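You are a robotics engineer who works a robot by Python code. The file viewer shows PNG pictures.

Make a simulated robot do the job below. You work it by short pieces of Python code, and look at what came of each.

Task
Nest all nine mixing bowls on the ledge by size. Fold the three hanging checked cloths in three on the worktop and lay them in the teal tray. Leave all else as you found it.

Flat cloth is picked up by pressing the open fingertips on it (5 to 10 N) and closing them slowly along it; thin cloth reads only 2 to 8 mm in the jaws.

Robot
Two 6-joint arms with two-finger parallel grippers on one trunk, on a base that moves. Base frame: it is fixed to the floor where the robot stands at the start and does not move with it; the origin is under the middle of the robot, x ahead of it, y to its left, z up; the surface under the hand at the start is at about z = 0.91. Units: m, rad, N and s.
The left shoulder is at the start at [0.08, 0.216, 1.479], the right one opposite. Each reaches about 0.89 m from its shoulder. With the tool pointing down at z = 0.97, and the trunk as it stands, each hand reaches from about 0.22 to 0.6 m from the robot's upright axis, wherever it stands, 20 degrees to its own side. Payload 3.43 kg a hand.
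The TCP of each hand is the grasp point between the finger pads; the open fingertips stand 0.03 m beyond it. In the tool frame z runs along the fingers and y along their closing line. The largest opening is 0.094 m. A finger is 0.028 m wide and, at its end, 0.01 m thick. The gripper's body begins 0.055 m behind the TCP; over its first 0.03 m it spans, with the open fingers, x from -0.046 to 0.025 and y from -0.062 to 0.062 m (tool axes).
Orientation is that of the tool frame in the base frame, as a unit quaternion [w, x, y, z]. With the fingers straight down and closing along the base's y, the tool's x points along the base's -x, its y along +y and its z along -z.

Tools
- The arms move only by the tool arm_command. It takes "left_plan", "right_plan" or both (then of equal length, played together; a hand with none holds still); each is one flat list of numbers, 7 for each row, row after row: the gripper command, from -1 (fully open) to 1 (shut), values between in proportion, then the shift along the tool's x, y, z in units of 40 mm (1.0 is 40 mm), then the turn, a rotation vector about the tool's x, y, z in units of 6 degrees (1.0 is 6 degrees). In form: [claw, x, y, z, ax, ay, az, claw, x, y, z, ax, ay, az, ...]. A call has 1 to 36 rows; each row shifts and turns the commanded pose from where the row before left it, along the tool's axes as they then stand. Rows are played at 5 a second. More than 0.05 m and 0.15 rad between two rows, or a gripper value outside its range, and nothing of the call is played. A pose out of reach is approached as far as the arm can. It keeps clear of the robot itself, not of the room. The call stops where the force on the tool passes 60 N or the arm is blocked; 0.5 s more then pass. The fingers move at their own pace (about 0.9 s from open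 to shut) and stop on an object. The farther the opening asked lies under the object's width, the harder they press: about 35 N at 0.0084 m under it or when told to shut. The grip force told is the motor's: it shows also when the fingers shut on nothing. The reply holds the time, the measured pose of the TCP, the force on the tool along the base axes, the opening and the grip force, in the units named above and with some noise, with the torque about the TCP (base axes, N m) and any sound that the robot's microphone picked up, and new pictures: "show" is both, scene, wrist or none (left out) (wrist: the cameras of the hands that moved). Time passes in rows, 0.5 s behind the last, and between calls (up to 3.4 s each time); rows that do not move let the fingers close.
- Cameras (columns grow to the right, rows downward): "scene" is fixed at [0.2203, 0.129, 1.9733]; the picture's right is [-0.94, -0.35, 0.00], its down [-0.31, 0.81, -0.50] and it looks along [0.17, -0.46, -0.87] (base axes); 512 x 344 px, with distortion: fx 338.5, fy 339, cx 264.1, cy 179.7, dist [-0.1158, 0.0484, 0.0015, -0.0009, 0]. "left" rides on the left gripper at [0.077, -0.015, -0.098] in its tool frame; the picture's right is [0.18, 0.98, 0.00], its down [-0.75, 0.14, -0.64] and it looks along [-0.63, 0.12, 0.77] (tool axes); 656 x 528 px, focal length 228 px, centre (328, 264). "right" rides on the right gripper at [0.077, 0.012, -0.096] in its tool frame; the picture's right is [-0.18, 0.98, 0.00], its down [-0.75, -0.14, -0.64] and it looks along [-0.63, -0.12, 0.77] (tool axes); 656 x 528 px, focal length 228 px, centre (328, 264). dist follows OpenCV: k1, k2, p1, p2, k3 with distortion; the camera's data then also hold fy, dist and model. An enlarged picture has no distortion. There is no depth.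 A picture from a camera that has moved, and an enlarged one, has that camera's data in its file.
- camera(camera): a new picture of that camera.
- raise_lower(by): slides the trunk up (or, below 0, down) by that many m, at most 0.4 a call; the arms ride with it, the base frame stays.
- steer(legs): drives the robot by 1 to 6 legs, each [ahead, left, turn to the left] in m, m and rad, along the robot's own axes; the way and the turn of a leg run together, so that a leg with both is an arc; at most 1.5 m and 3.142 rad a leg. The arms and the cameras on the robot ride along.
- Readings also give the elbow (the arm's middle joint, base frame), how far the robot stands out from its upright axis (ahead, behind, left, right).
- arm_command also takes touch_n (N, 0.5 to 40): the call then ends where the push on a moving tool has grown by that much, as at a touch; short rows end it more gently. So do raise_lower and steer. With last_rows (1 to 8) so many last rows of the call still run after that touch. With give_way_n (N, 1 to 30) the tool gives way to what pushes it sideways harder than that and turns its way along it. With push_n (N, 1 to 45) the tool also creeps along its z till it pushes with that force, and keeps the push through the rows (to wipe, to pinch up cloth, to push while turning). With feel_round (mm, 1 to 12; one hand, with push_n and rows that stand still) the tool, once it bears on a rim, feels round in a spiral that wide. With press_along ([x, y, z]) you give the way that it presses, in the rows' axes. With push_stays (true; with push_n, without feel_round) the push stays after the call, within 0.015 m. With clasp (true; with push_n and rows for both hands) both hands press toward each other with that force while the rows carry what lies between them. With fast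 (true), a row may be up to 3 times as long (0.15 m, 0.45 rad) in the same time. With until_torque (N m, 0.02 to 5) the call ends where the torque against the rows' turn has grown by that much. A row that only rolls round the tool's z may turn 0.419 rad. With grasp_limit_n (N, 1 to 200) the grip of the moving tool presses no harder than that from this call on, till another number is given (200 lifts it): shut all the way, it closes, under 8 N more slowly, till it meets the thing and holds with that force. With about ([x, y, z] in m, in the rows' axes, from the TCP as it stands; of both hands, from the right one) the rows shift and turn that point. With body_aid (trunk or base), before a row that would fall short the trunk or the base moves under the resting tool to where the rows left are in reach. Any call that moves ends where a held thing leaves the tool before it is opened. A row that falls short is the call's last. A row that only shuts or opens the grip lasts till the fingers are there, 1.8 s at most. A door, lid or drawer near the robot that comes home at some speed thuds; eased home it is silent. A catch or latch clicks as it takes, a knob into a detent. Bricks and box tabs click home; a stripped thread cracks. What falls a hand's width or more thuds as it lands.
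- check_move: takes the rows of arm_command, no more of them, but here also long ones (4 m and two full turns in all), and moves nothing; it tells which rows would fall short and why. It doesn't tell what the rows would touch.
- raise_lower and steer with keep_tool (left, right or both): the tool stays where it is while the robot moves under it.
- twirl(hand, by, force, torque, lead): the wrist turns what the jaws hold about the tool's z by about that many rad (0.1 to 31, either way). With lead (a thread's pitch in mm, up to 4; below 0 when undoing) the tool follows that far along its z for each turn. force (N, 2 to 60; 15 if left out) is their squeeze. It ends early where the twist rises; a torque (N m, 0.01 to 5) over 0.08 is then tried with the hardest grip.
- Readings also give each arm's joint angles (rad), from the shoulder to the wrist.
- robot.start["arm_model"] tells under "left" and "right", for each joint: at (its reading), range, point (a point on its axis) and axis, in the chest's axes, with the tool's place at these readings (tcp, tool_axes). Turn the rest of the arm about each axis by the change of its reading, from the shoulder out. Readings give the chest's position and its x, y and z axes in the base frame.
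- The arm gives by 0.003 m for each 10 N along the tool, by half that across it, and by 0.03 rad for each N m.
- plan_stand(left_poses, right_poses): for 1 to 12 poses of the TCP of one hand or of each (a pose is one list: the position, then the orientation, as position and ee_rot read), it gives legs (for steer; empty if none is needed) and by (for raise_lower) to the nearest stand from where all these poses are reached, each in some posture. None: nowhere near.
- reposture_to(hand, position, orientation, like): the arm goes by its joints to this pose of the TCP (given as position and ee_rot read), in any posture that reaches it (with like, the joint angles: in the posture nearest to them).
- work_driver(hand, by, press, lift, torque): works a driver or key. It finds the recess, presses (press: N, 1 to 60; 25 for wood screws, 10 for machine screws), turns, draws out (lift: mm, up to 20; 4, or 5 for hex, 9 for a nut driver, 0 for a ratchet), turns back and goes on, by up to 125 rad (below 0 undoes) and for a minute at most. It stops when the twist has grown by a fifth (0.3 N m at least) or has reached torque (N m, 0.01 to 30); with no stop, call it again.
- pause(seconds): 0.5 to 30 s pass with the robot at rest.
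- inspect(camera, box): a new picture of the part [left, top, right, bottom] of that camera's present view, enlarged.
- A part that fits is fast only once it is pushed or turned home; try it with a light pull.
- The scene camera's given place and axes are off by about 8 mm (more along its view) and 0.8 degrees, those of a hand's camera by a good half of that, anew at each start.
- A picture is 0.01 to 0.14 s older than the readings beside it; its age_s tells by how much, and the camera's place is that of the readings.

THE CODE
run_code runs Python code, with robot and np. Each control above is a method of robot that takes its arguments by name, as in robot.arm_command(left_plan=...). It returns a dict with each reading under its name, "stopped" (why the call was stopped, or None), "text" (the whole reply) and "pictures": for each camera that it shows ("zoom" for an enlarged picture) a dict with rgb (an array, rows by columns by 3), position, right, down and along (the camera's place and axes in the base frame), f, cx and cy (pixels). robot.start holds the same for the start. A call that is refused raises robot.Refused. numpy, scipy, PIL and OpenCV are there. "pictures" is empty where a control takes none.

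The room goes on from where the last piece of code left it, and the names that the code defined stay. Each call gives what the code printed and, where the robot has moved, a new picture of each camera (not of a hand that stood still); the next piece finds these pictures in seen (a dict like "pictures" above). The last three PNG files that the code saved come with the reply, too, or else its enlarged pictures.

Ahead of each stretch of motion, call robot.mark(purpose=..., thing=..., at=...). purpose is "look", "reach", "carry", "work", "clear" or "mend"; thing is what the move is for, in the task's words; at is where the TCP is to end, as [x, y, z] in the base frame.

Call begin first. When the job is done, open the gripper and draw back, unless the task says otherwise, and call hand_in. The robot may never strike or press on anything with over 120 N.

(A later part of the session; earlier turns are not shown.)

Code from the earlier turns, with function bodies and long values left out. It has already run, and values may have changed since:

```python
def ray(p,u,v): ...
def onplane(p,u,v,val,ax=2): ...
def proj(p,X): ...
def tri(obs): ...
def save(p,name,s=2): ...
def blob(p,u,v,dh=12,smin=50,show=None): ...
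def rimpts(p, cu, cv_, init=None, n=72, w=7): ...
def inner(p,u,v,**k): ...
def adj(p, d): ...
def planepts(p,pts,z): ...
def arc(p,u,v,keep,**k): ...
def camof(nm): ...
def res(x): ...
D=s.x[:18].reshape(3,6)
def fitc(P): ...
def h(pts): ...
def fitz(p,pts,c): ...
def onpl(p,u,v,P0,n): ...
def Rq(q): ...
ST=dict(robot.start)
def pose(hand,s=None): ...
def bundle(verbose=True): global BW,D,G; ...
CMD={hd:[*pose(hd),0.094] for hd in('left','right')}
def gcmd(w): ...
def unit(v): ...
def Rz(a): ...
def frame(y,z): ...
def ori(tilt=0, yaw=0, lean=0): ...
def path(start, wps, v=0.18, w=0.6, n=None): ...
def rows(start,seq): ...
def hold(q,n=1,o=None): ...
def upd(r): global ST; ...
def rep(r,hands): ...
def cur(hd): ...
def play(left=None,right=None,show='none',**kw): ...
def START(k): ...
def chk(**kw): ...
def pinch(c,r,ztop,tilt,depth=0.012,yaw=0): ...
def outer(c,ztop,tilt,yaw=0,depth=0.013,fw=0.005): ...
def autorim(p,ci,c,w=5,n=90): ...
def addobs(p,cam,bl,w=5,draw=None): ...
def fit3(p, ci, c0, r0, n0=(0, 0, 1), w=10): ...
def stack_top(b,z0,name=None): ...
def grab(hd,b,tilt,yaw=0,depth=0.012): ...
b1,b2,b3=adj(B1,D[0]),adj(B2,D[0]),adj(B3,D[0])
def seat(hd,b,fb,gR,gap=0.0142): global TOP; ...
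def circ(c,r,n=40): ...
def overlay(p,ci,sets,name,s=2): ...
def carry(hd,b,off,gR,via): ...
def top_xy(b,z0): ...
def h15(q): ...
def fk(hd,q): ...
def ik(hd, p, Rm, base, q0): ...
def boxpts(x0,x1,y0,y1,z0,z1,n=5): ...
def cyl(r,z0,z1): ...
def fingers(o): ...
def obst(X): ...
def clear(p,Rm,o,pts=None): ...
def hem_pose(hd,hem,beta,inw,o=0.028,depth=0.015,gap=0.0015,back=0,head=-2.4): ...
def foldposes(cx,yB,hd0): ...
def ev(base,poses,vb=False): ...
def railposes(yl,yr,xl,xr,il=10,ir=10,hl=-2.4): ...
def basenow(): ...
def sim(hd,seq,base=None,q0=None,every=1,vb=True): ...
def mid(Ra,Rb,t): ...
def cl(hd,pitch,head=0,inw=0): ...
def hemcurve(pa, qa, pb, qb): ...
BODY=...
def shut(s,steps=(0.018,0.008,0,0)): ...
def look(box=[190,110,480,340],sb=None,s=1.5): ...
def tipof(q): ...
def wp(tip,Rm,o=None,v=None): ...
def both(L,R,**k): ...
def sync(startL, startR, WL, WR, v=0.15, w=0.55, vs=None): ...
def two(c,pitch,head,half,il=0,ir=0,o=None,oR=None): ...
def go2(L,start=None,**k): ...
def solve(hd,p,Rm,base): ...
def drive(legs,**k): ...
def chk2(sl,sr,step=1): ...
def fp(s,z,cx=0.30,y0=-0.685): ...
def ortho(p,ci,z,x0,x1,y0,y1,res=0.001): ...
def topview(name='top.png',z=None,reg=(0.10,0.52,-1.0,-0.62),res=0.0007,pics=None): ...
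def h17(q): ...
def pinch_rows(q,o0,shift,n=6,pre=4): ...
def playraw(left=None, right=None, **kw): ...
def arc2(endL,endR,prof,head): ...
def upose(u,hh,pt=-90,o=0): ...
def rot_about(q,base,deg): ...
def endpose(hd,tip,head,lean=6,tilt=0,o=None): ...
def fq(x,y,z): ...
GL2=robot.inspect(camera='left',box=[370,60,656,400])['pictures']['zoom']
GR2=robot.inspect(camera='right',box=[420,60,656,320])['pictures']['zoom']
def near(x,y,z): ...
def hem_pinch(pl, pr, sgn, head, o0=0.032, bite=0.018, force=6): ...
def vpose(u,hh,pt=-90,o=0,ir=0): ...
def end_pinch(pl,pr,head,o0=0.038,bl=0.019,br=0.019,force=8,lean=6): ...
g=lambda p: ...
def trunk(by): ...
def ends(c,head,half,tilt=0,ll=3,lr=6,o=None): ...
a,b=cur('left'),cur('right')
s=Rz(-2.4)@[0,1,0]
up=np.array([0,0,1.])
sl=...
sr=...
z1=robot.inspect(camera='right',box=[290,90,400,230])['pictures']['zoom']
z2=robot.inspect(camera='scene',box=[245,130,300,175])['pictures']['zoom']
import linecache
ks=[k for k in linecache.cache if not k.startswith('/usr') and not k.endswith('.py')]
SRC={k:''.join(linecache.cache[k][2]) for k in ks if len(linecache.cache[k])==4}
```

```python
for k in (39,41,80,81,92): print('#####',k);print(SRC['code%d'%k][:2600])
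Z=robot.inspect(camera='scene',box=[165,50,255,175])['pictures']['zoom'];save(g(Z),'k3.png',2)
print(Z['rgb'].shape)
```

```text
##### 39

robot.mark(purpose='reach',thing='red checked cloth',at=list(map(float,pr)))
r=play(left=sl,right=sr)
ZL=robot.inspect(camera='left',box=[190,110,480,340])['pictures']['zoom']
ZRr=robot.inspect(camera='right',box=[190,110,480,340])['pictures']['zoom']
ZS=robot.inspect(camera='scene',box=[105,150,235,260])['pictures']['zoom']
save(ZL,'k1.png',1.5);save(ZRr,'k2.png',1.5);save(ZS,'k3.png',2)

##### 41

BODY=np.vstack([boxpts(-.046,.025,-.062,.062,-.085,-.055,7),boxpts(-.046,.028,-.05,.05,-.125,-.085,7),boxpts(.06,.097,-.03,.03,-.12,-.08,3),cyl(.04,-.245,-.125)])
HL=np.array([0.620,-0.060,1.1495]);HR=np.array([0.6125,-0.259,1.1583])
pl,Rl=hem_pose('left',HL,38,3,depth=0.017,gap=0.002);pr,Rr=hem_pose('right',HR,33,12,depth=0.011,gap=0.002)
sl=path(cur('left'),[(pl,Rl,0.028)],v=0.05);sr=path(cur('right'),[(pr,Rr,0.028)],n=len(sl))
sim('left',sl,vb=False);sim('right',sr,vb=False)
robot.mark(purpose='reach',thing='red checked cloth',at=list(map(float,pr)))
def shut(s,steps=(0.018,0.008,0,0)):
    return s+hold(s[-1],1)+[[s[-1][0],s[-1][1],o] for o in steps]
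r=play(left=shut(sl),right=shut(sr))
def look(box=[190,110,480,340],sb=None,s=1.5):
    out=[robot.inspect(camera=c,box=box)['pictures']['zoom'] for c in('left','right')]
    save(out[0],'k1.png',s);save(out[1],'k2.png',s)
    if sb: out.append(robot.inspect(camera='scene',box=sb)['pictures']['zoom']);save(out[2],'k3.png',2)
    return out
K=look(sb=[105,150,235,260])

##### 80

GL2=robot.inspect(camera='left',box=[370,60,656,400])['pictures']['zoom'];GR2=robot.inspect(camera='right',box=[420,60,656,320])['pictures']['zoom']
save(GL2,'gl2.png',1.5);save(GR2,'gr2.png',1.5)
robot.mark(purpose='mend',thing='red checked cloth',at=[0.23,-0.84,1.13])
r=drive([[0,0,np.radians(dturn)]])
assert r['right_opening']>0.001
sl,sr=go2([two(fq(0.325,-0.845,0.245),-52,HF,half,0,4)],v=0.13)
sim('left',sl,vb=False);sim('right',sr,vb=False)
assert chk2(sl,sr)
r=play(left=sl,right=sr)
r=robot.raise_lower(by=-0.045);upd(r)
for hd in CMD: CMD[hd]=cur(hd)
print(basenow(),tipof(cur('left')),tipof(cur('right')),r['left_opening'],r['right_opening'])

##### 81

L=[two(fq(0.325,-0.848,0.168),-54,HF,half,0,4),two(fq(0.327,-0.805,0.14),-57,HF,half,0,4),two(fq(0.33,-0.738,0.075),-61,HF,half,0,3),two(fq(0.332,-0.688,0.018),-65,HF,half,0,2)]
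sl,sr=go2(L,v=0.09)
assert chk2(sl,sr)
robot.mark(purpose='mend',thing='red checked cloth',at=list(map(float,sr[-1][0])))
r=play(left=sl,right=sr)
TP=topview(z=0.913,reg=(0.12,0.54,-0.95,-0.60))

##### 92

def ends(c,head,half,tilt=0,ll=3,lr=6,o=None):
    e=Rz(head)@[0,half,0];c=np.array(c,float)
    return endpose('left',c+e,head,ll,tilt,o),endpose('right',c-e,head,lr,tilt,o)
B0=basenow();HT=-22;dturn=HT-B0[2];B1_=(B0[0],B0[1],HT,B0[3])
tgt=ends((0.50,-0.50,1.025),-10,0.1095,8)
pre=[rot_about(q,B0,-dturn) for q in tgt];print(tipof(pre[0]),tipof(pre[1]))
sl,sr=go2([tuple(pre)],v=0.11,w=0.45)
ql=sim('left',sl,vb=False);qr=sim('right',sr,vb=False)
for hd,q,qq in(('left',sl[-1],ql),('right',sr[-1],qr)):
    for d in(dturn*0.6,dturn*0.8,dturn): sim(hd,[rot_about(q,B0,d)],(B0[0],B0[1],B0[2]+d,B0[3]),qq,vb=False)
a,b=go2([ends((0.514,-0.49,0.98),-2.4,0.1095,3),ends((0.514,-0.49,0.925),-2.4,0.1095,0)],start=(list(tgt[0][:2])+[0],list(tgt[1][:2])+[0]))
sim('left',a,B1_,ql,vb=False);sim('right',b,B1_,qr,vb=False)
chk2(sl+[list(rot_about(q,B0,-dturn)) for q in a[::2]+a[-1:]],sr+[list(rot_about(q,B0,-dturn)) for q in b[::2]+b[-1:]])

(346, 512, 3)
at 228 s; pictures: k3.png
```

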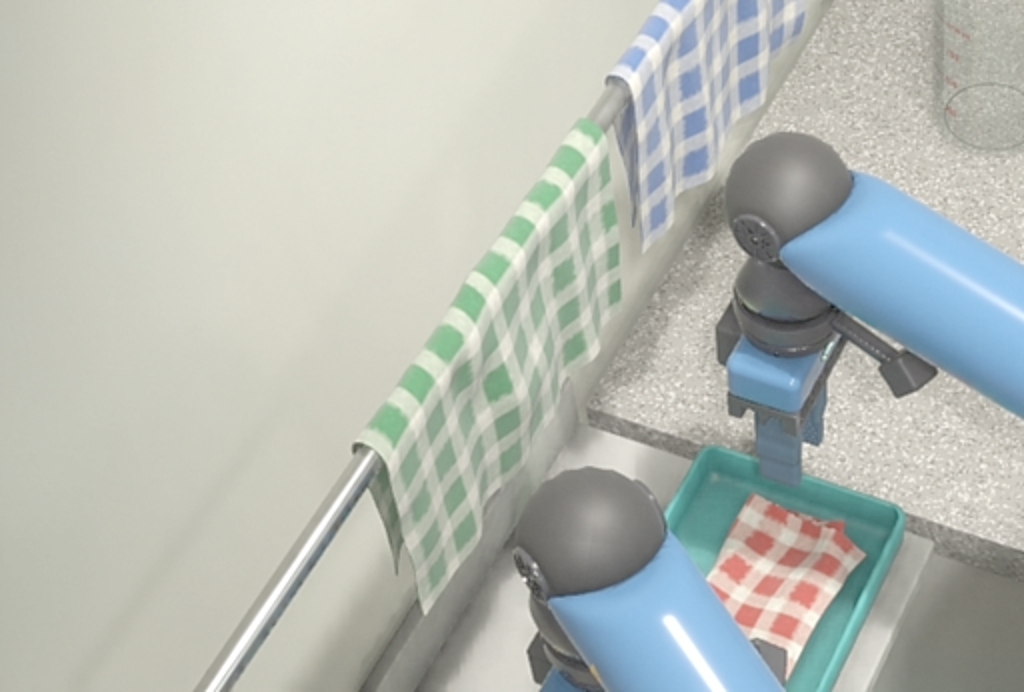

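```python
GL=np.array([0.611,-0.336,1.1545]);GR=np.array([0.600,-0.546,1.157])
def gposes(bl=33,br=33,il=-8,ir=15):
    out=[]
    for hd,H_,b_,i_ in(('left',GL,bl,il),('right',GR,br,ir)):
        p,Rm=hem_pose(hd,H_,b_,i_,depth=0.015,gap=0.002);out.append(('grasp',hd,p+0.03*Rm[:,2],Rm))
        p,Rm=hem_pose(hd,H_,b_,i_,depth=0.015,gap=0.002,back=0.035);out.append(('pre',hd,p+0.03*Rm[:,2],Rm))
    return out
B=basenow()
for hdg in(-20.3,-10,0):
  for cz in(1.503,1.43):
    print('---',hdg,cz);ev((B[0],B[1],hdg,cz),gposes(),True)
```

```text
--- -20.3 1.503
grasp left 0.50 [-0.38  0.1   0.    1.27 -2.36 -1.12  0.7 ] elb [ 0.19 -0.16  1.15] wr [ 0.42 -0.36  1.05] stack 0.041 arm-tray 0.056
pre left 0.51 [-0.43  0.05  0.    1.26 -2.35 -1.2   0.7 ] elb [ 0.18 -0.15  1.14] wr [ 0.39 -0.36  1.03] stack 0.023 arm-tray 0.045
grasp right 0.23 [-0.15  0.27  0.    1.06  2.64 -0.91 -1.15] elb [ 0.12 -0.54  1.16] wr [ 0.41 -0.6   1.05] arm-tray 0.063 arm-tray 0.063
pre right 0.22 [-0.14  0.2   0.    1.1   2.64 -0.95 -1.16] elb [ 0.1  -0.54  1.15] wr [ 0.38 -0.6   1.03] arm-tray 0.053 arm-tray 0.053
--- -20.3 1.43
grasp left 0.61 [-0.38  0.06  0.    1.55 -2.25 -0.96  0.49] elb [ 0.18 -0.15  1.07] wr [ 0.42 -0.36  1.05] stack 0.041 arm-tray 0.056
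pre left 0.60 [-0.43  0.    0.    1.56 -2.26 -1.04  0.5 ] elb [ 0.17 -0.14  1.07] wr [ 0.39 -0.36  1.03] stack 0.023 arm-tray 0.045
grasp right 0.36 [-0.15  0.21  0.    1.37  2.5  -0.7  -0.96] elb [ 0.1  -0.54  1.08] wr [ 0.41 -0.6   1.05] arm-tray 0.063 arm-tray 0.063
pre right 0.35 [-0.14  0.13  0.    1.42  2.51 -0.73 -0.98] elb [ 0.07 -0.53  1.08] wr [ 0.38 -0.6   1.03] arm-tray 0.053 arm-tray 0.053
--- -10 1.503
grasp left 0.48 [-0.55  0.23  0.    1.1  -2.38 -1.15  0.74] elb [ 0.2  -0.16  1.16] wr [ 0.42 -0.36  1.05] stack 0.041 arm-tray 0.056
pre left 0.50 [-0.59  0.18  0.    1.1  -2.37 -1.21  0.74] elb [ 0.18 -0.16  1.15] wr [ 0.39 -0.36  1.03] stack 0.023 arm-tray 0.045
grasp right 0.27 [ 0.06  0.14  0.    1.24  2.59 -0.89 -1.09] elb [ 0.12 -0.53  1.15] wr [ 0.41 -0.6   1.05] arm-tray 0.063 arm-tray 0.063
pre right 0.27 [ 0.07  0.07  0.    1.26  2.6  -0.94 -1.1 ] elb [ 0.09 -0.52  1.14] wr [ 0.38 -0.6   1.03] arm-tray 0.053 arm-tray 0.053
--- -10 1.43
grasp left 0.59 [-0.55  0.18  0.    1.4  -2.27 -0.97  0.53] elb [ 0.18 -0.15  1.08] wr [ 0.42 -0.36  1.05] stack 0.041 arm-tray 0.056
pre left 0.59 [-0.59  0.12  0.    1.42 -2.27 -1.04  0.53] elb [ 0.16 -0.14  1.07] wr [ 0.39 -0.36  1.03] stack 0.023 arm-tray 0.045
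grasp right 0.41 [ 0.06  0.1   0.    1.52  2.45 -0.69 -0.89] elb [ 0.1  -0.53  1.07] wr [ 0.41 -0.6   1.05] arm-tray 0.063 arm-tray 0.063
pre right 0.39 [ 0.07  0.02  0.    1.55  2.47 -0.73 -0.92] elb [ 0.08 -0.52  1.07] wr [ 0.38 -0.6   1.03] arm-tray 0.053 arm-tray 0.053
--- 0 1.503
grasp left 0.45 [-0.7   0.37  0.    0.89 -2.41 -1.18  0.81] elb [ 0.2  -0.17  1.18] wr [ 0.42 -0.36  1.05] stack 0.041 arm-tray 0.056
pre left 0.47 [-0.74  0.32  0.    0.91 -2.4  -1.23  0.8 ] elb [ 0.18 -0.17  1.17] wr [ 0.39 -0.36  1.03] stack 0.023 arm-tray 0.045
grasp right 0.33 [ 0.28  0.04  0.    1.36  2.54 -0.9  -1.02] elb [ 0.12 -0.51  1.14] wr [ 0.41 -0.6   1.05] arm-tray 0.063 arm-tray 0.063
pre right 0.32 [ 0.31 -0.03  0.    1.37  2.54 -0.95 -1.03] elb [ 0.1  -0.51  1.14] wr [ 0.38 -0.6   1.03] arm-tray 0.053 arm-tray 0.053
--- 0 1.43
grasp left 0.55 [-0.7   0.29  0.    1.24 -2.31 -0.98  0.59] elb [ 0.18 -0.16  1.09] wr [ 0.42 -0.36  1.05] stack 0.041 arm-tray 0.056
pre left 0.56 [-0.74  0.23  0.    1.27 -2.3  -1.04  0.59] elb [ 0.16 -0.15  1.09] wr [ 0.39 -0.36  1.03] stack 0.023 arm-tray 0.045
grasp right 0.47 [ 0.28  0.    0.    1.63  2.39 -0.71 -0.81] elb [ 0.11 -0.51  1.07] wr [ 0.41 -0.6   1.05] arm-tray 0.063 arm-tray 0.063
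pre right 0.45 [ 0.31 -0.07  0.    1.65  2.41 -0.77 -0.84] elb [ 0.08 -0.5   1.07] wr [ 0.38 -0.6   1.03] arm-tray 0.053 arm-tray 0.053
at 228 s; pictures: none, as the robot has not moved
```

```python
cL,cR=cur('left'),cur('right')
pl,Rl=hem_pose('left',GL,33,-10,depth=0.015,gap=0.002,back=0.033);pr,Rr=hem_pose('right',GR,33,16,depth=0.015,gap=0.002,back=0.033)
W=[(wp((0.525,-0.365,1.10),cl('left',-35,-2.4,-8) if 0 else mid(cL[1],Rl,0.45),0.028),wp((0.515,-0.585,1.09),mid(cR[1],Rr,0.45),0.028)),
   (wp((0.555,-0.345,1.15),mid(cL[1],Rl,0.85),0.028),wp((0.55,-0.555,1.145),mid(cR[1],Rr,0.85),0.028)),
   ((pl,Rl,0.028),(pr,Rr,0.028))]
sl,sr=go2(W,v=0.15,w=0.62)
ql=sim('left',sl,every=2);qr=sim('right',sr,every=2);chk2(sl,sr)
def handgap(sl,sr):
    from scipy.spatial import cKDTree
    return min(cKDTree(np.vstack([BODY,fingers(a[2])])@a[1].T+a[0]).query(np.vstack([BODY,fingers(b[2])])@b[1].T+b[0])[0].min() for a,b in zip(sl,sr))
print(handgap(sl,sr))
```

```text
0 tip [ 0.52  -0.352  1.003] q [-0.25  0.28  1.63 -0.06 -1.9   0.52] e 0.000 m 0.11 stack 0.049
2 tip [ 0.52  -0.358  1.032] q [-0.38  0.28  1.7  -0.31 -1.93  0.47] e 0.000 m 0.08 stack 0.068
4 tip [ 0.521 -0.362  1.058] q [-0.5   0.28  1.72 -0.57 -1.92  0.41] e 0.000 m 0.09 stack 0.085
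6 tip [ 0.523 -0.364  1.08 ] q [-0.6   0.26  1.7  -0.81 -1.88  0.35] e 0.000 m 0.13 stack 0.103
8 tip [ 0.525 -0.365  1.1  ] q [-0.67  0.23  1.67 -1.03 -1.81  0.32] e 0.000 m 0.20 stack 0.119
10 tip [ 0.529 -0.363  1.116] q [-0.72  0.19  1.63 -1.25 -1.71  0.3 ] e 0.000 m 0.29 stack 0.126
12 tip [ 0.536 -0.357  1.132] q [-0.73  0.14  1.58 -1.45 -1.6   0.3 ] e 0.000 m 0.40 stack 0.129
14 tip [ 0.545 -0.351  1.144] q [-0.7   0.09  1.51 -1.67 -1.48  0.35] e 0.000 m 0.53 stack 0.103
16 tip [ 0.558 -0.344  1.151] q [-0.63  0.06  1.42 -1.92 -1.36  0.45] e 0.000 m 0.65 stack 0.066
18 tip [ 0.582 -0.337  1.154] q [-0.49  0.07  1.28 -2.23 -1.25  0.63] e 0.000 m 0.63 stack 0.035
19 tip [ 0.589 -0.335  1.155] q [-0.44  0.08  1.24 -2.32 -1.23  0.68] e 0.000 m 0.54 stack 0.024
left 20 rows; margin 0.08 step 0.17 err 0.000 {'stack': 0.024, 'arm-tray': 0.046} q end [-0.44  0.08  1.24 -2.32 -1.23  0.68]
0 tip [ 0.508 -0.61   1.001] q [-0.15  0.48  1.32  0.05 -1.77 -0.14] e 0.000 m 0.24 arm-rail 0.055
2 tip [ 0.509 -0.604  1.027] q [-0.07  0.41  1.49  0.25 -1.75 -0.09] e 0.000 m 0.26 tray 0.081
4 tip [ 0.51  -0.598  1.05 ] q [ 0.01  0.34  1.61  0.46 -1.68 -0.05] e 0.000 m 0.33 tray 0.098
6 tip [ 0.512 -0.592  1.071] q [ 0.07  0.26  1.68  0.66 -1.57 -0.03] e 0.000 m 0.44 tray 0.114
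8 tip [ 0.515 -0.585  1.09 ] q [ 0.12  0.19  1.71  0.86 -1.43 -0.04] e 0.000 m 0.58 rail 0.126
10 tip [ 0.52  -0.578  1.106] q [ 0.15  0.13  1.69  1.08 -1.27 -0.1 ] e 0.000 m 0.74 rail 0.134
12 tip [ 0.528 -0.57   1.122] q [ 0.14  0.08  1.64  1.33 -1.1  -0.21] e 0.000 m 0.91 tray 0.130
14 tip [ 0.539 -0.561  1.136] q [ 0.09  0.07  1.54  1.64 -0.95 -0.41] e 0.000 m 1.03 tray 0.122
16 tip [ 0.553 -0.554  1.147] q [ 0.    0.09  1.39  2.05 -0.87 -0.71] e 0.000 m 0.81 tray 0.110
18 tip [ 0.573 -0.547  1.155] q [-0.1   0.17  1.16  2.5  -0.92 -1.06] e 0.000 m 0.36 arm-tray 0.065
19 tip [ 0.578 -0.545  1.157] q [-0.13  0.2   1.09  2.61 -0.96 -1.14] e 0.000 m 0.25 arm-tray 0.054
right 20 rows; margin 0.24 step 0.23 err 0.000 {} q end [-0.13  0.2   1.09  2.61 -0.96 -1.14]
every row is in reach
0.05678202029637863
at 228 s; pictures: scene
```

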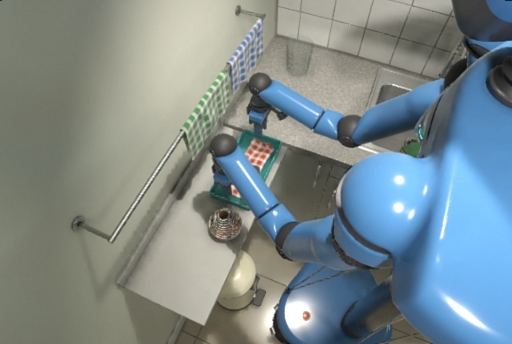

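```python
robot.mark(purpose='reach',thing='green checked cloth',at=list(map(float,hem_pose('right',GR,33,16)[0])))
r=play(left=sl,right=sr)
K=look(sb=[165,95,255,170])
```

```text
left p [ 0.5645 -0.3389  1.1385] err [ 0.0871  0.3614 -0.1696] rot err 0.005 open 0.0275 grip 0.1 F [1.3, -1.0, -1.5] T [-0.07, -0.94, 0.33]
right p [ 0.5541 -0.552   1.1415] err [ 0.2233  0.3432 -0.0543] rot err 0.006 open 0.0277 grip 0.1 F [1.5, -1.1, -0.1] T [0.04, -0.01, 0.1]
stopped None ["left joints allow a turn about the tool's z of: [3.665, -2.269]", "right joints allow a turn about the tool's z of: [4.014, -1.745]"]
at 232 s; pictures: scene, right, left, k1.png, k2.png, k3.png
```

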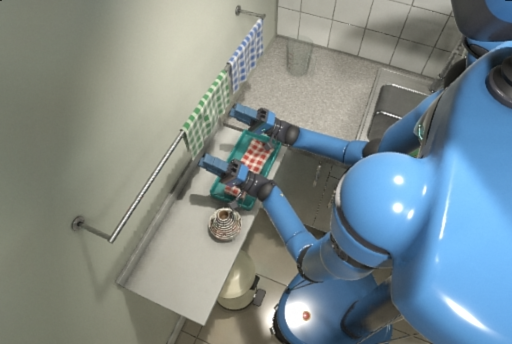

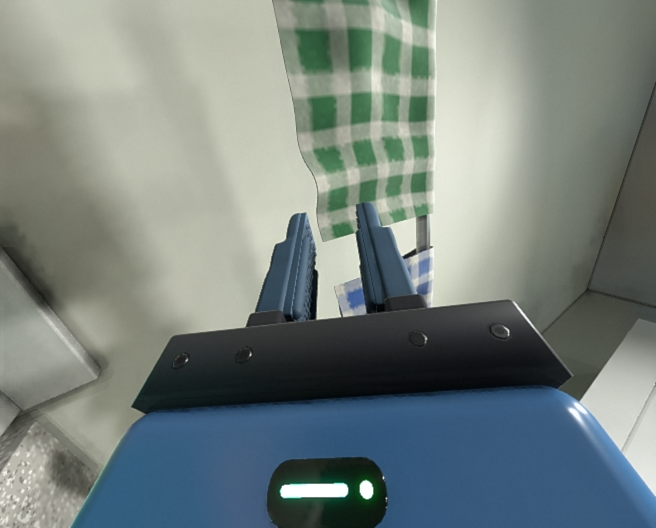

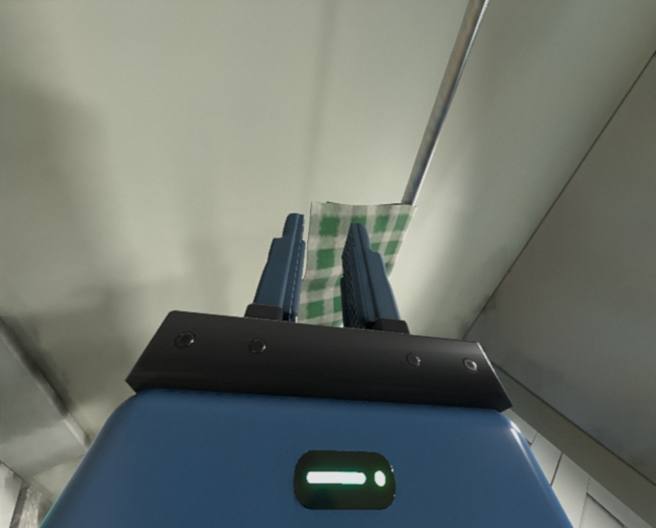

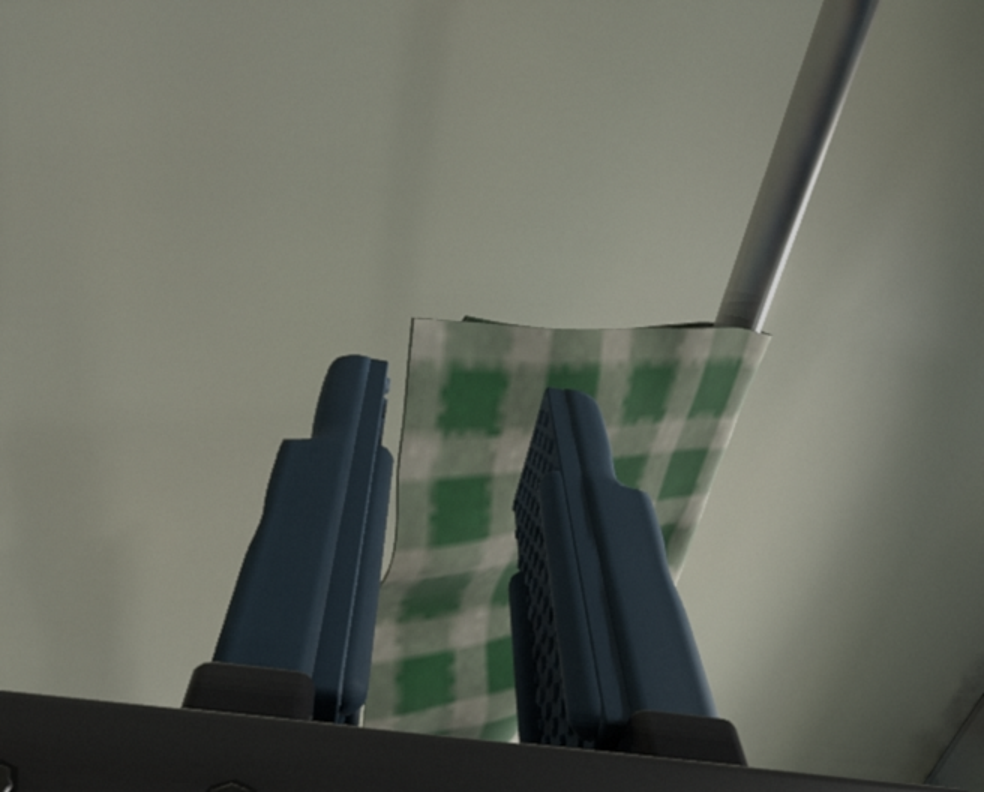

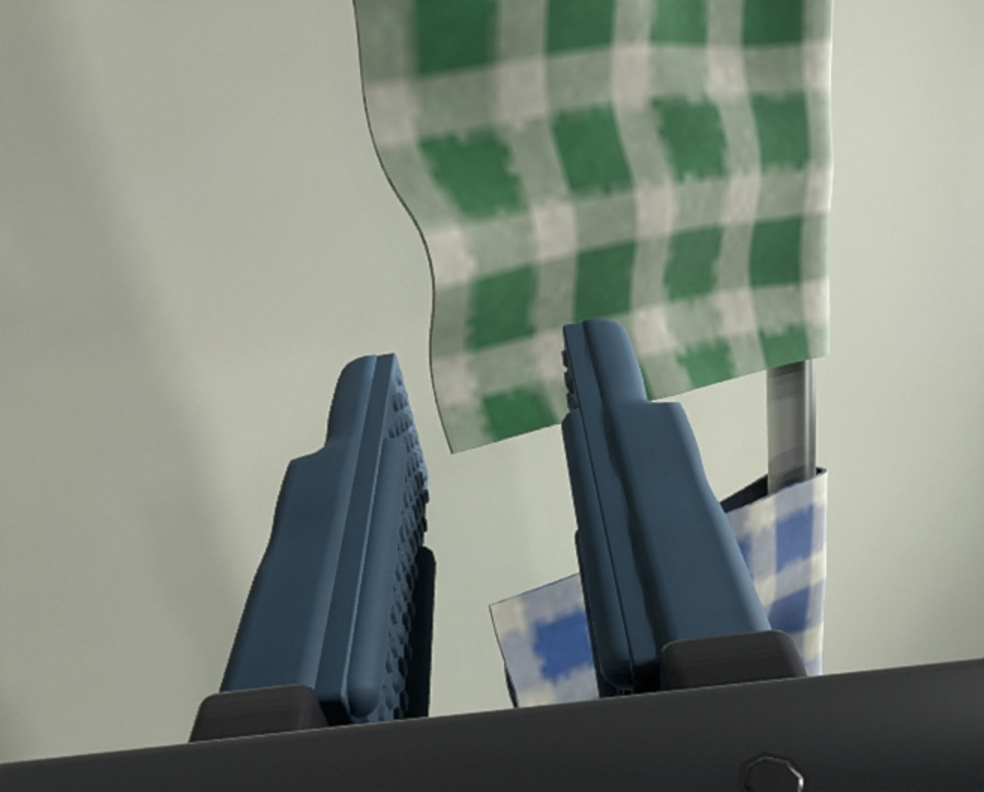

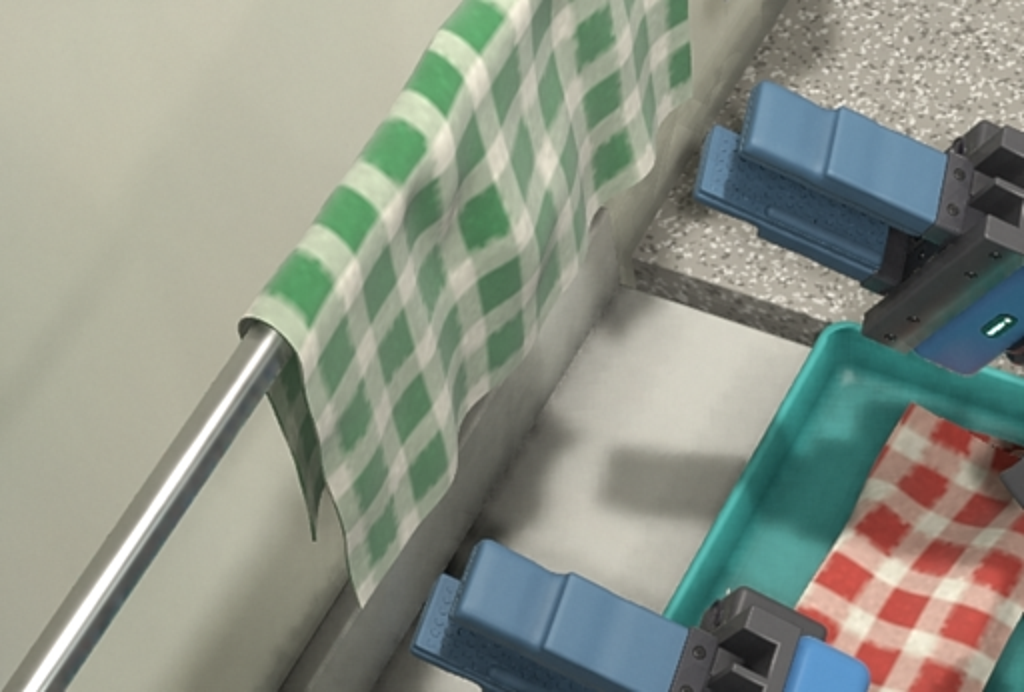

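```python
KG=K;k1,k2,k3=adj(K[0],D[1]),adj(K[1],D[2]),adj(K[2],D[0])
gr2,gl2=adj(GR2,D[2]),adj(GL2,D[1])
print('near front',tri([(k1,*h15([413,318])),(k3,*h([362,606]))]))
print('near back',tri([(k1,*h15([465,316])),(k3,*h([315,541]))]))
print('far front',tri([(k2,*h15([452,453])),(k3,*h([692,100]))]),tri([(k2,*h15([452,453])),(gr2,*h15([392,178]))]),tri([(k2,*h15([452,453])),(gr2,*h15([392,178])),(b2,*h([575,318]))]))
print('blue near',tri([(k2,*h15([489,605])),(gr2,*h15([414,341]))]),tri([(k2,*h15([489,605])),(b3,*h([292,595]))]))
print('left hem');hemcurve(k1,h15([[410,370],[403,430],[398,480],[397,540]]),k3,h([[362,606],[395,560],[425,520],[455,480],[458,430],[485,395]]))
print('right hem');hemcurve(k2,h15([[440,410],[430,350],[433,290],[422,232],[385,165]]),k3,h([[692,100],[660,122],[655,160],[640,180],[595,210],[580,270]]))
```

```text
near front (array([ 0.6117, -0.3195,  1.1556]), [0.001024599284877331, 0.0010245992848772947])
near back (array([ 0.6257, -0.3242,  1.1793]), [0.0008634836473920531, 0.0008634836473919488])
far front (array([ 0.5965, -0.5587,  1.1562]), [0.0002614253254002786, 0.0002614253254002307]) (array([ 0.5983, -0.5595,  1.1569]), [0.0003274044788269625, 0.000327404478826891]) (array([ 0.5977, -0.5599,  1.1573]), [0.0010175146634809741, 0.0002769561064156077, 0.0012807782406632137])
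blue near (array([ 0.6023, -0.6024,  1.1617]), [0.00040949867563237476, 0.0004094986756323009]) (array([ 0.601 , -0.6029,  1.162 ]), [0.0017402184503718442, 0.0017402184503717468])
left hem
   [ 0.6104 -0.3291  1.1556] 0.0001
   [ 0.609  -0.3421  1.1554] 0.0000
   [ 0.6076 -0.3538  1.1554] 0.0001
   [ 0.6052 -0.3684  1.1563] 0.0000
right hem
   [ 0.6003 -0.55    1.1568] 0.0000
   [ 0.6003 -0.5372  1.1569] 0.0000
   [ 0.5969 -0.5253  1.1582] 0.0000
   [ 0.5983 -0.5147  1.1586] 0.0000
   [ 0.6059 -0.5025  1.1571] 0.0000
at 232 s; pictures: none, as the robot has not moved
```

```python
GL=np.array([0.6097,-0.335,1.1555]);GR=np.array([0.600,-0.5440,1.157])
pl,Rl=hem_pose('left',GL,34,-8,depth=0.016,gap=0.002);pr,Rr=hem_pose('right',GR,33,14,depth=0.016,gap=0.002)
sl,sr=go2([((pl,Rl,0.028),(pr,Rr,0.028))],v=0.05)
sim('left',sl,vb=False);sim('right',sr,vb=False)
assert chk2(sl,sr)
robot.mark(purpose='reach',thing='green checked cloth',at=list(map(float,pr)))
r=play(left=shut(sl),right=shut(sr))
K=look(sb=[165,95,255,170])
```

```text
left 5 rows; margin 0.49 step 0.02 err 0.000 {'stack': 0.025, 'arm-tray': 0.046} q end [-0.38  0.1   1.26 -2.38 -1.14  0.72]
right 5 rows; margin 0.19 step 0.02 err 0.000 {} q end [-0.17  0.26  1.07  2.67 -0.9  -1.18]
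every row is in reach
left p [ 0.5917 -0.3385  1.1579] err [ 0.2338 -0.0854  0.117 ] rot err 0.007 open 0.0018 grip 35.3 F [0.4, -1.0, -1.1] T [-0.07, -0.79, 0.38]
right p [ 0.5817 -0.5519  1.1604] err [-0.4818 -1.3828  0.4756] rot err 0.004 open 0.0027 grip 9.3 F [1.9, -0.8, 1.3] T [-0.11, 0.05, -0.01]
stopped None ["left joints allow a turn about the tool's z of: [3.665, -2.269]", "right joints allow a turn about the tool's z of: [4.189, -1.745]"]
at 240 s; pictures: scene, right, left, k1.png, k2.png, k3.png
```

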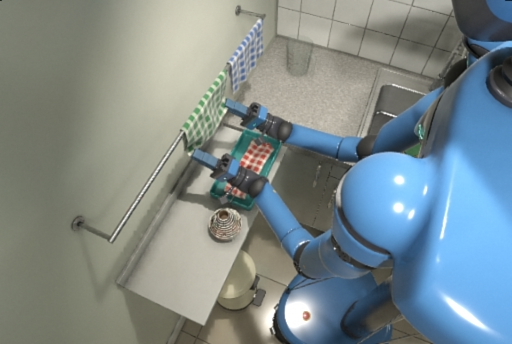

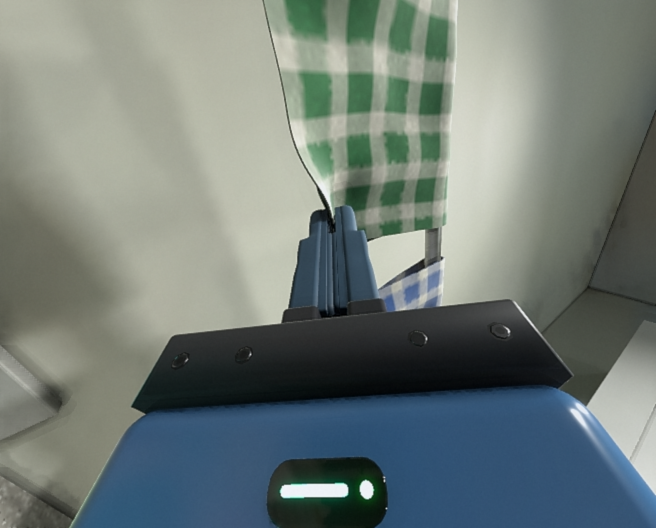

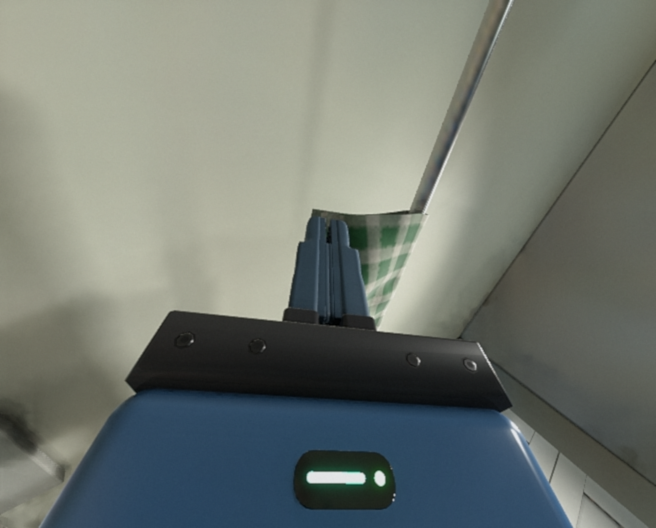

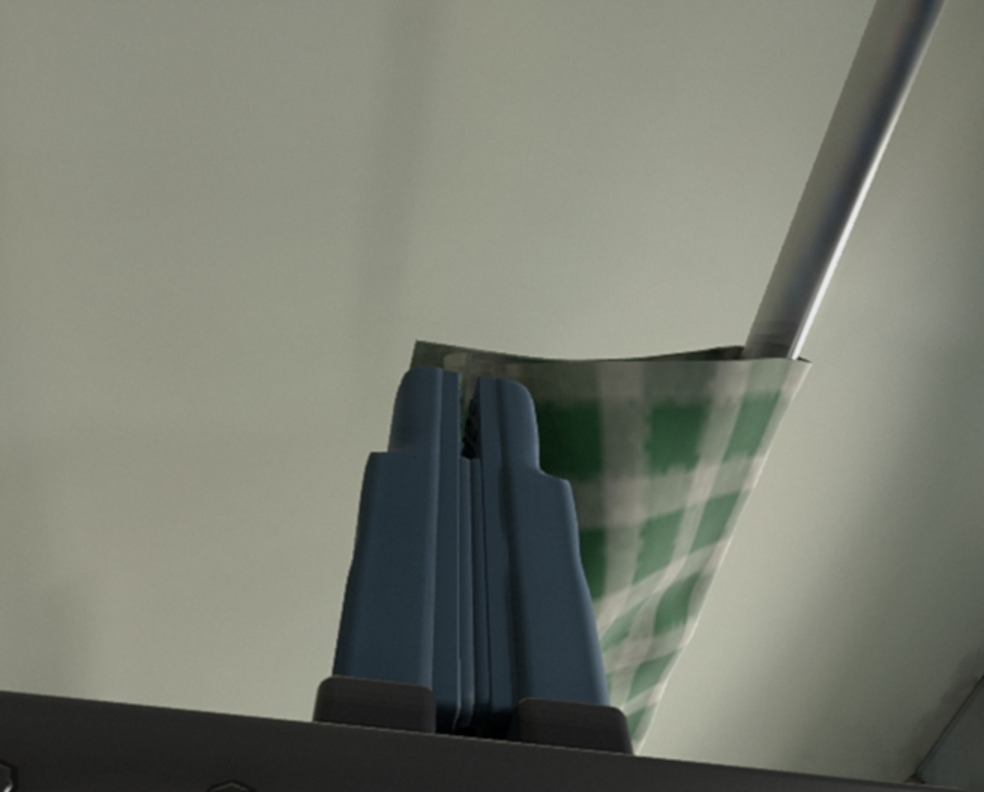

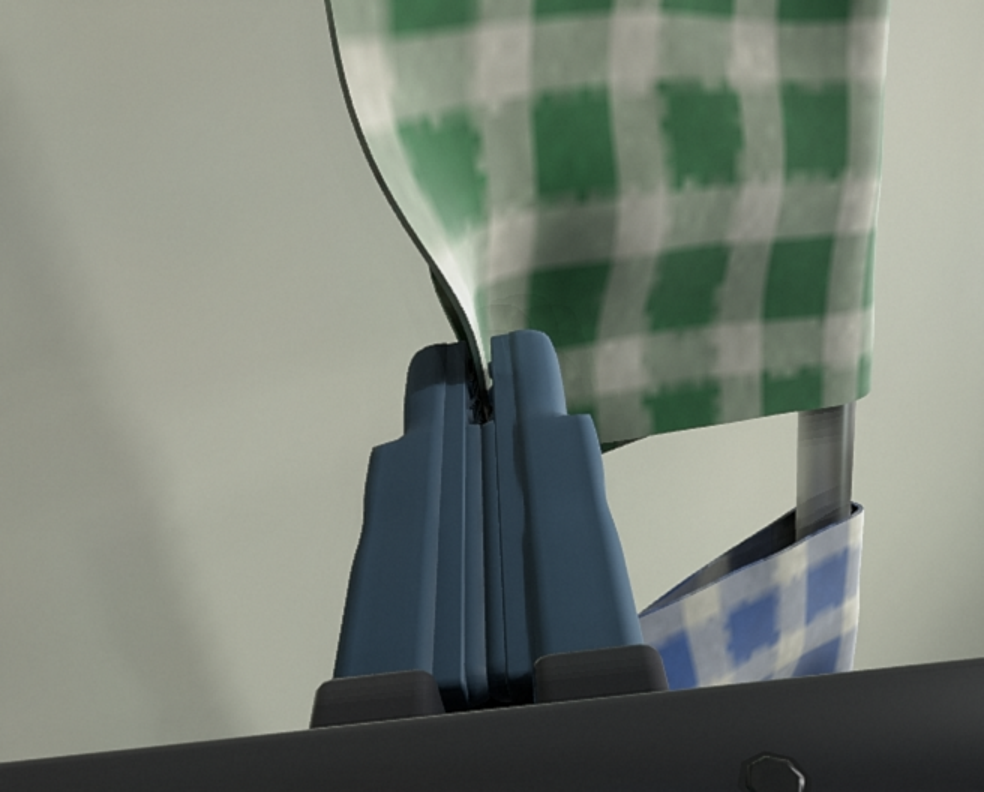

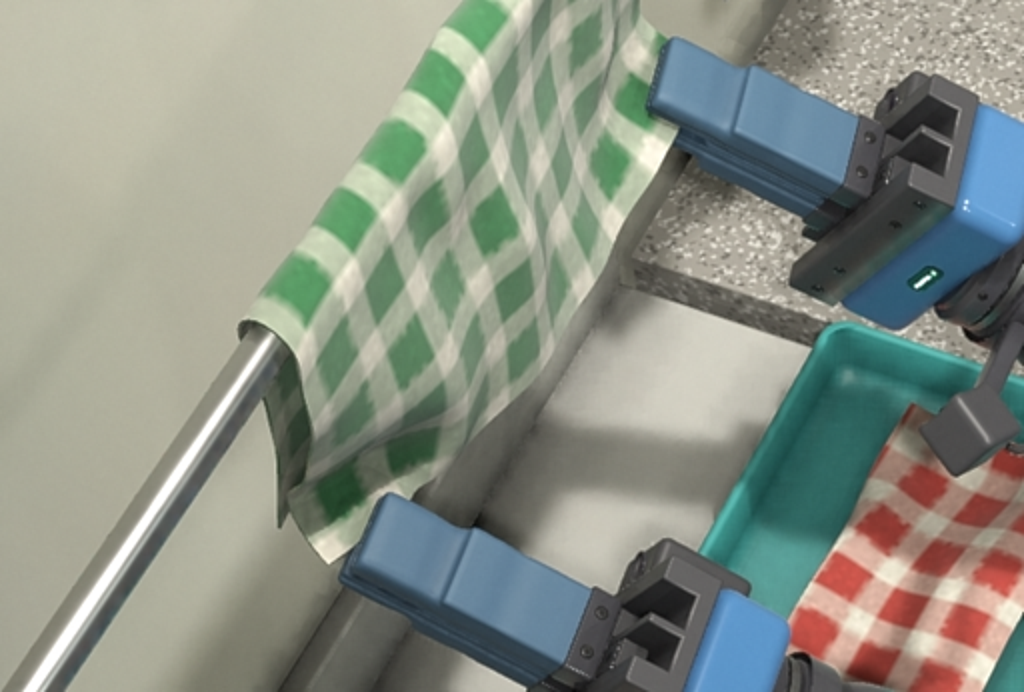

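```python
Z1=robot.inspect(camera='scene',box=[180,135,222,168])['pictures']['zoom'];save(g(Z1),'k1.png',2)
Z2=robot.inspect(camera='left',box=[285,185,385,265])['pictures']['zoom'];save(g(Z2),'k2.png',1.5)
Z3=robot.inspect(camera='scene',box=[210,85,252,118])['pictures']['zoom'];save(g(Z3),'k3.png',2)
for hd,Z in(('left',Z1),('right',Z3)):
    q=cur(hd);X=np.array([[sx*0.014,0,z] for z in(0.03,0.02) for sx in(1,-1)])@q[1].T+q[0]
    print(hd,np.round((proj(adj(Z,D[0]),X)+0.25)*2))
print(ST['left_opening'],ST['right_opening'])
```

```text
left [[298. 454.]
 [369. 288.]
 [362. 487.]
 [432. 321.]]
right [[355. 451.]
 [396. 305.]
 [412. 479.]
 [452. 333.]]
0.0018 0.0027
at 240 s; pictures: k1.png, k2.png, k3.png
```

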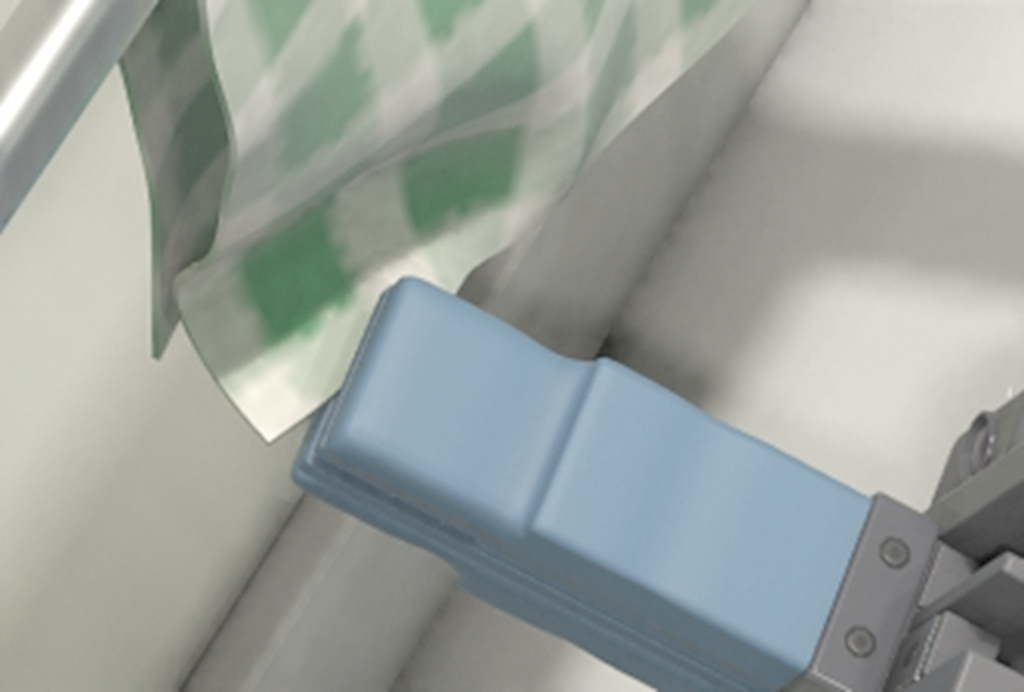

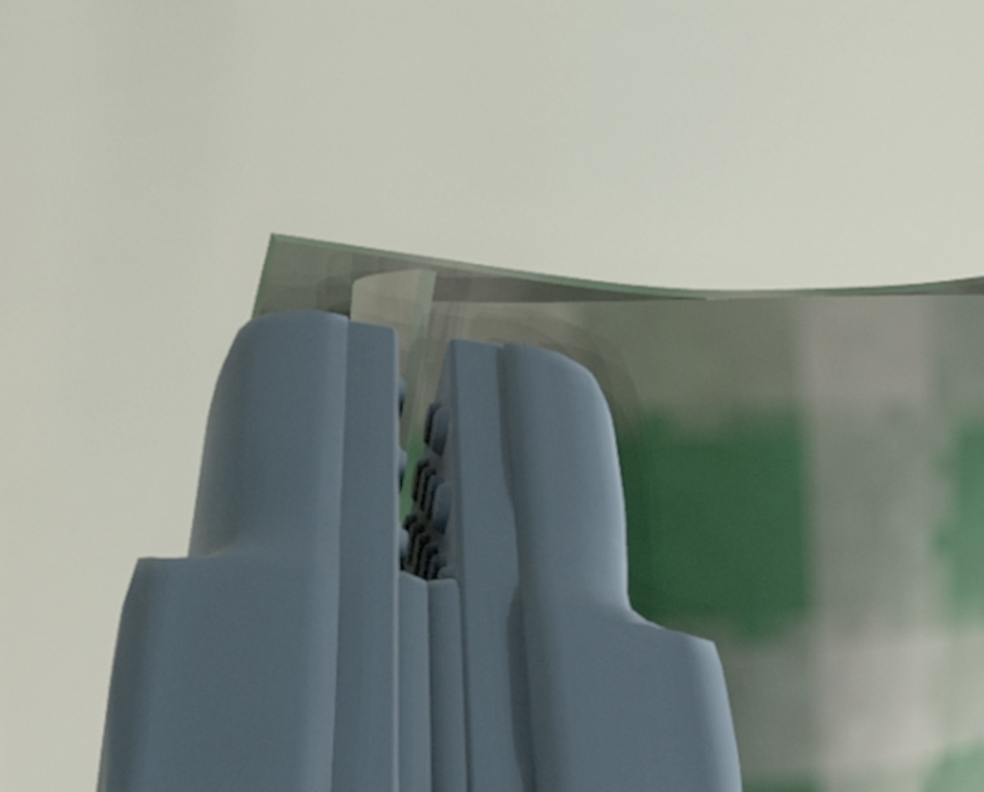

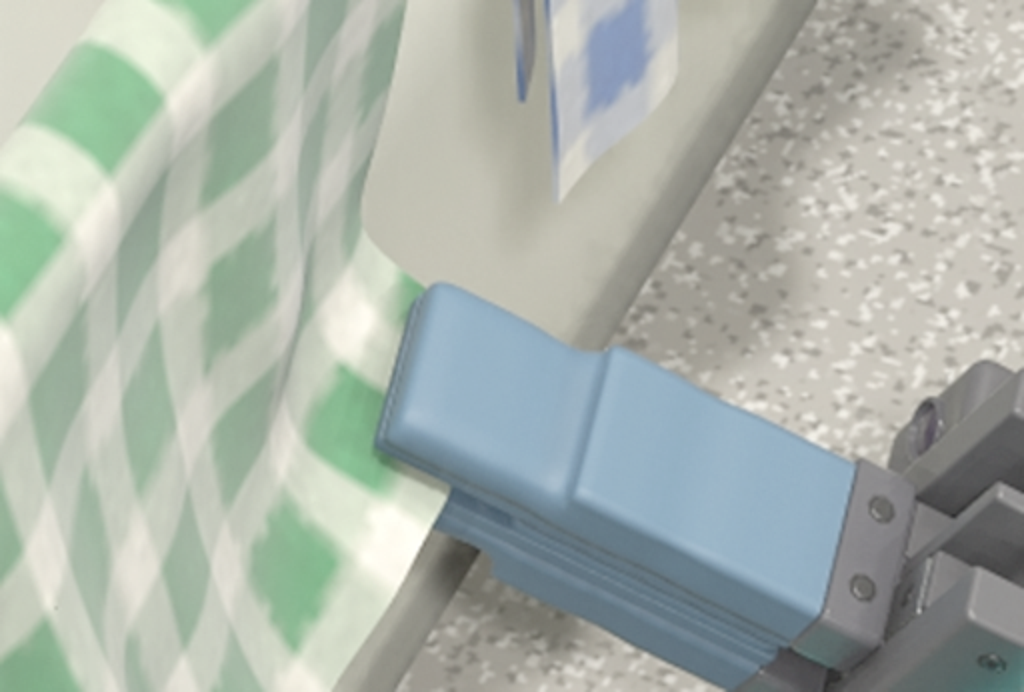

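```python
a=CMD['left'];u=a[1][:,2]
sl=[[a[0],a[1],0.007],[a[0],a[1],0.008],[a[0]+u*0.002,a[1],0.008],[a[0]+u*0.006,a[1],0.008],[a[0]+u*0.008,a[1],0.008],[a[0]+u*0.008,a[1],0.008],[a[0]+u*0.008,a[1],0.0],[a[0]+u*0.008,a[1],0.0]]
robot.mark(purpose='mend',thing='green checked cloth',at=list(map(float,sl[-1][0])))
r=play(left=sl)
print(r['right_opening'])
Z1=robot.inspect(camera='scene',box=[180,135,222,168])['pictures']['zoom'];save(g(Z1),'k1.png',2)
Z2=robot.inspect(camera='left',box=[285,185,385,265])['pictures']['zoom'];save(g(Z2),'k2.png',1.5)
```

```text
left p [ 0.5982 -0.3375  1.1617] err [ 0.1252  0.0773 -0.513 ] rot err 0.006 open 0.0018 grip 34.5 F [1.0, 0.0, -0.7] T [0.03, -0.78, 0.12]
stopped None ["left joints allow a turn about the tool's z of: [3.665, -2.269]"]
0.0027
at 242 s; pictures: scene, left, k1.png, k2.png
```

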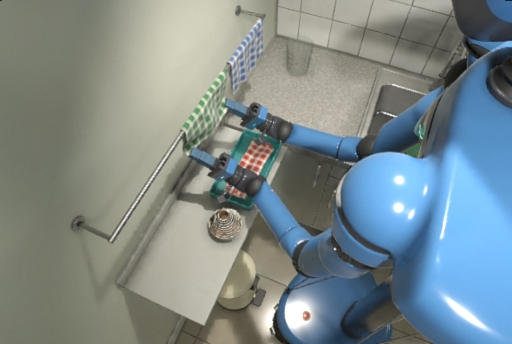

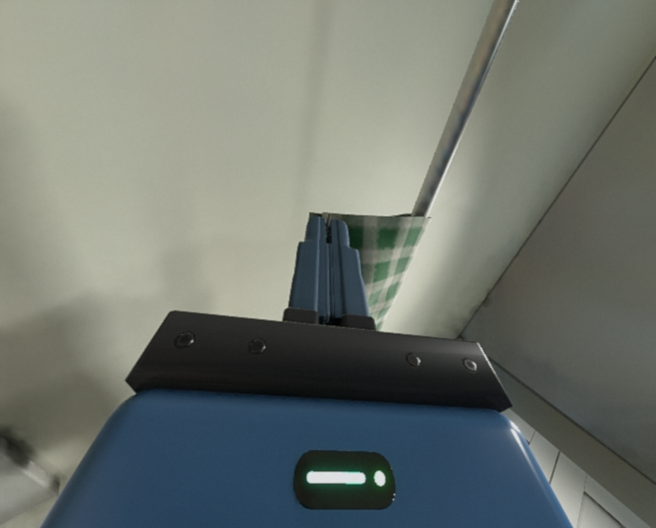

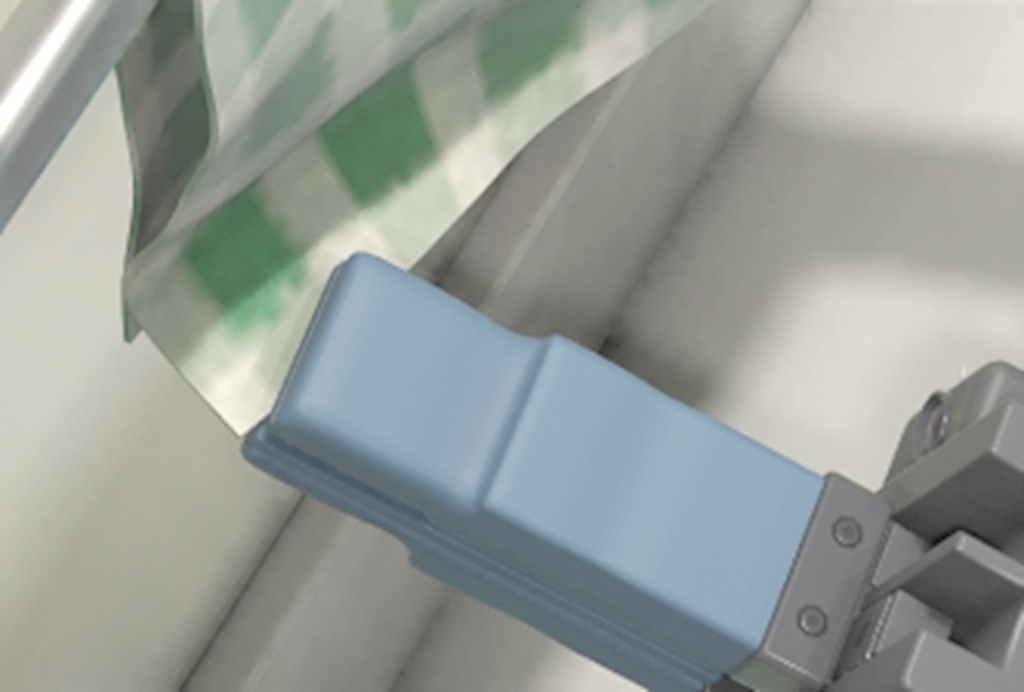

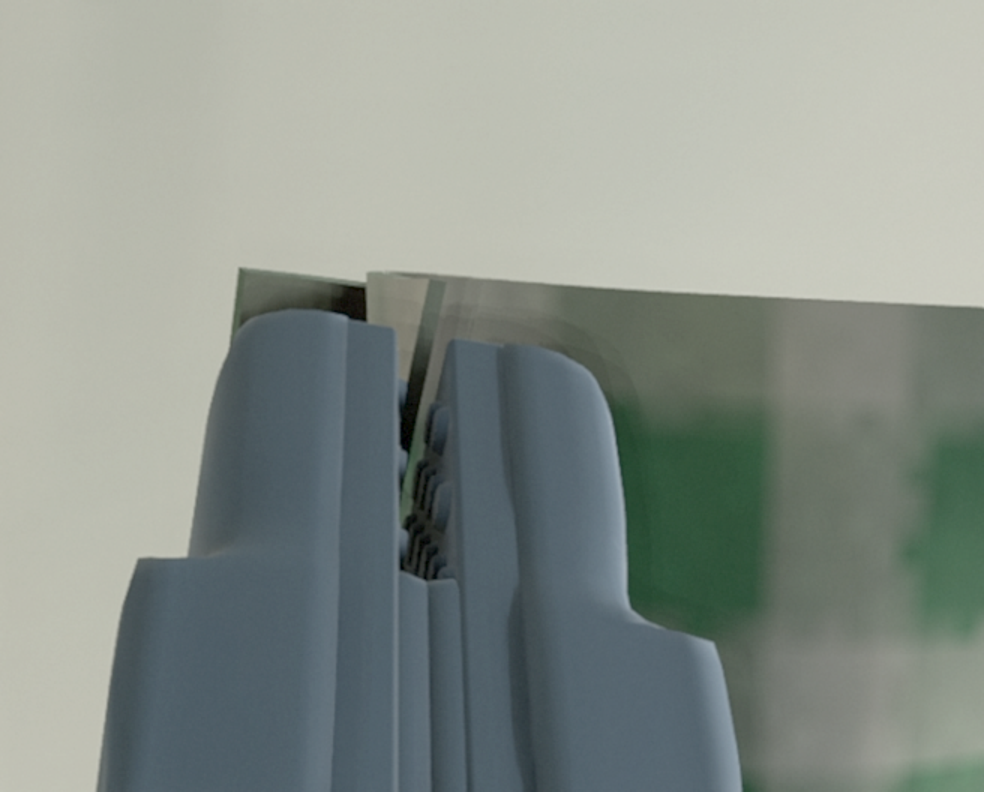

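```python
print([l for l in r['text'].split('\n') if 'grip' in l or 'opening' in l])
Z2=robot.inspect(camera='right',box=[285,170,385,260])['pictures']['zoom'];save(g(Z2),'k2.png',1.5)
```

```text
['left_opening: 0.0018', 'right_opening: 0.0027']
at 242 s; pictures: k2.png
```

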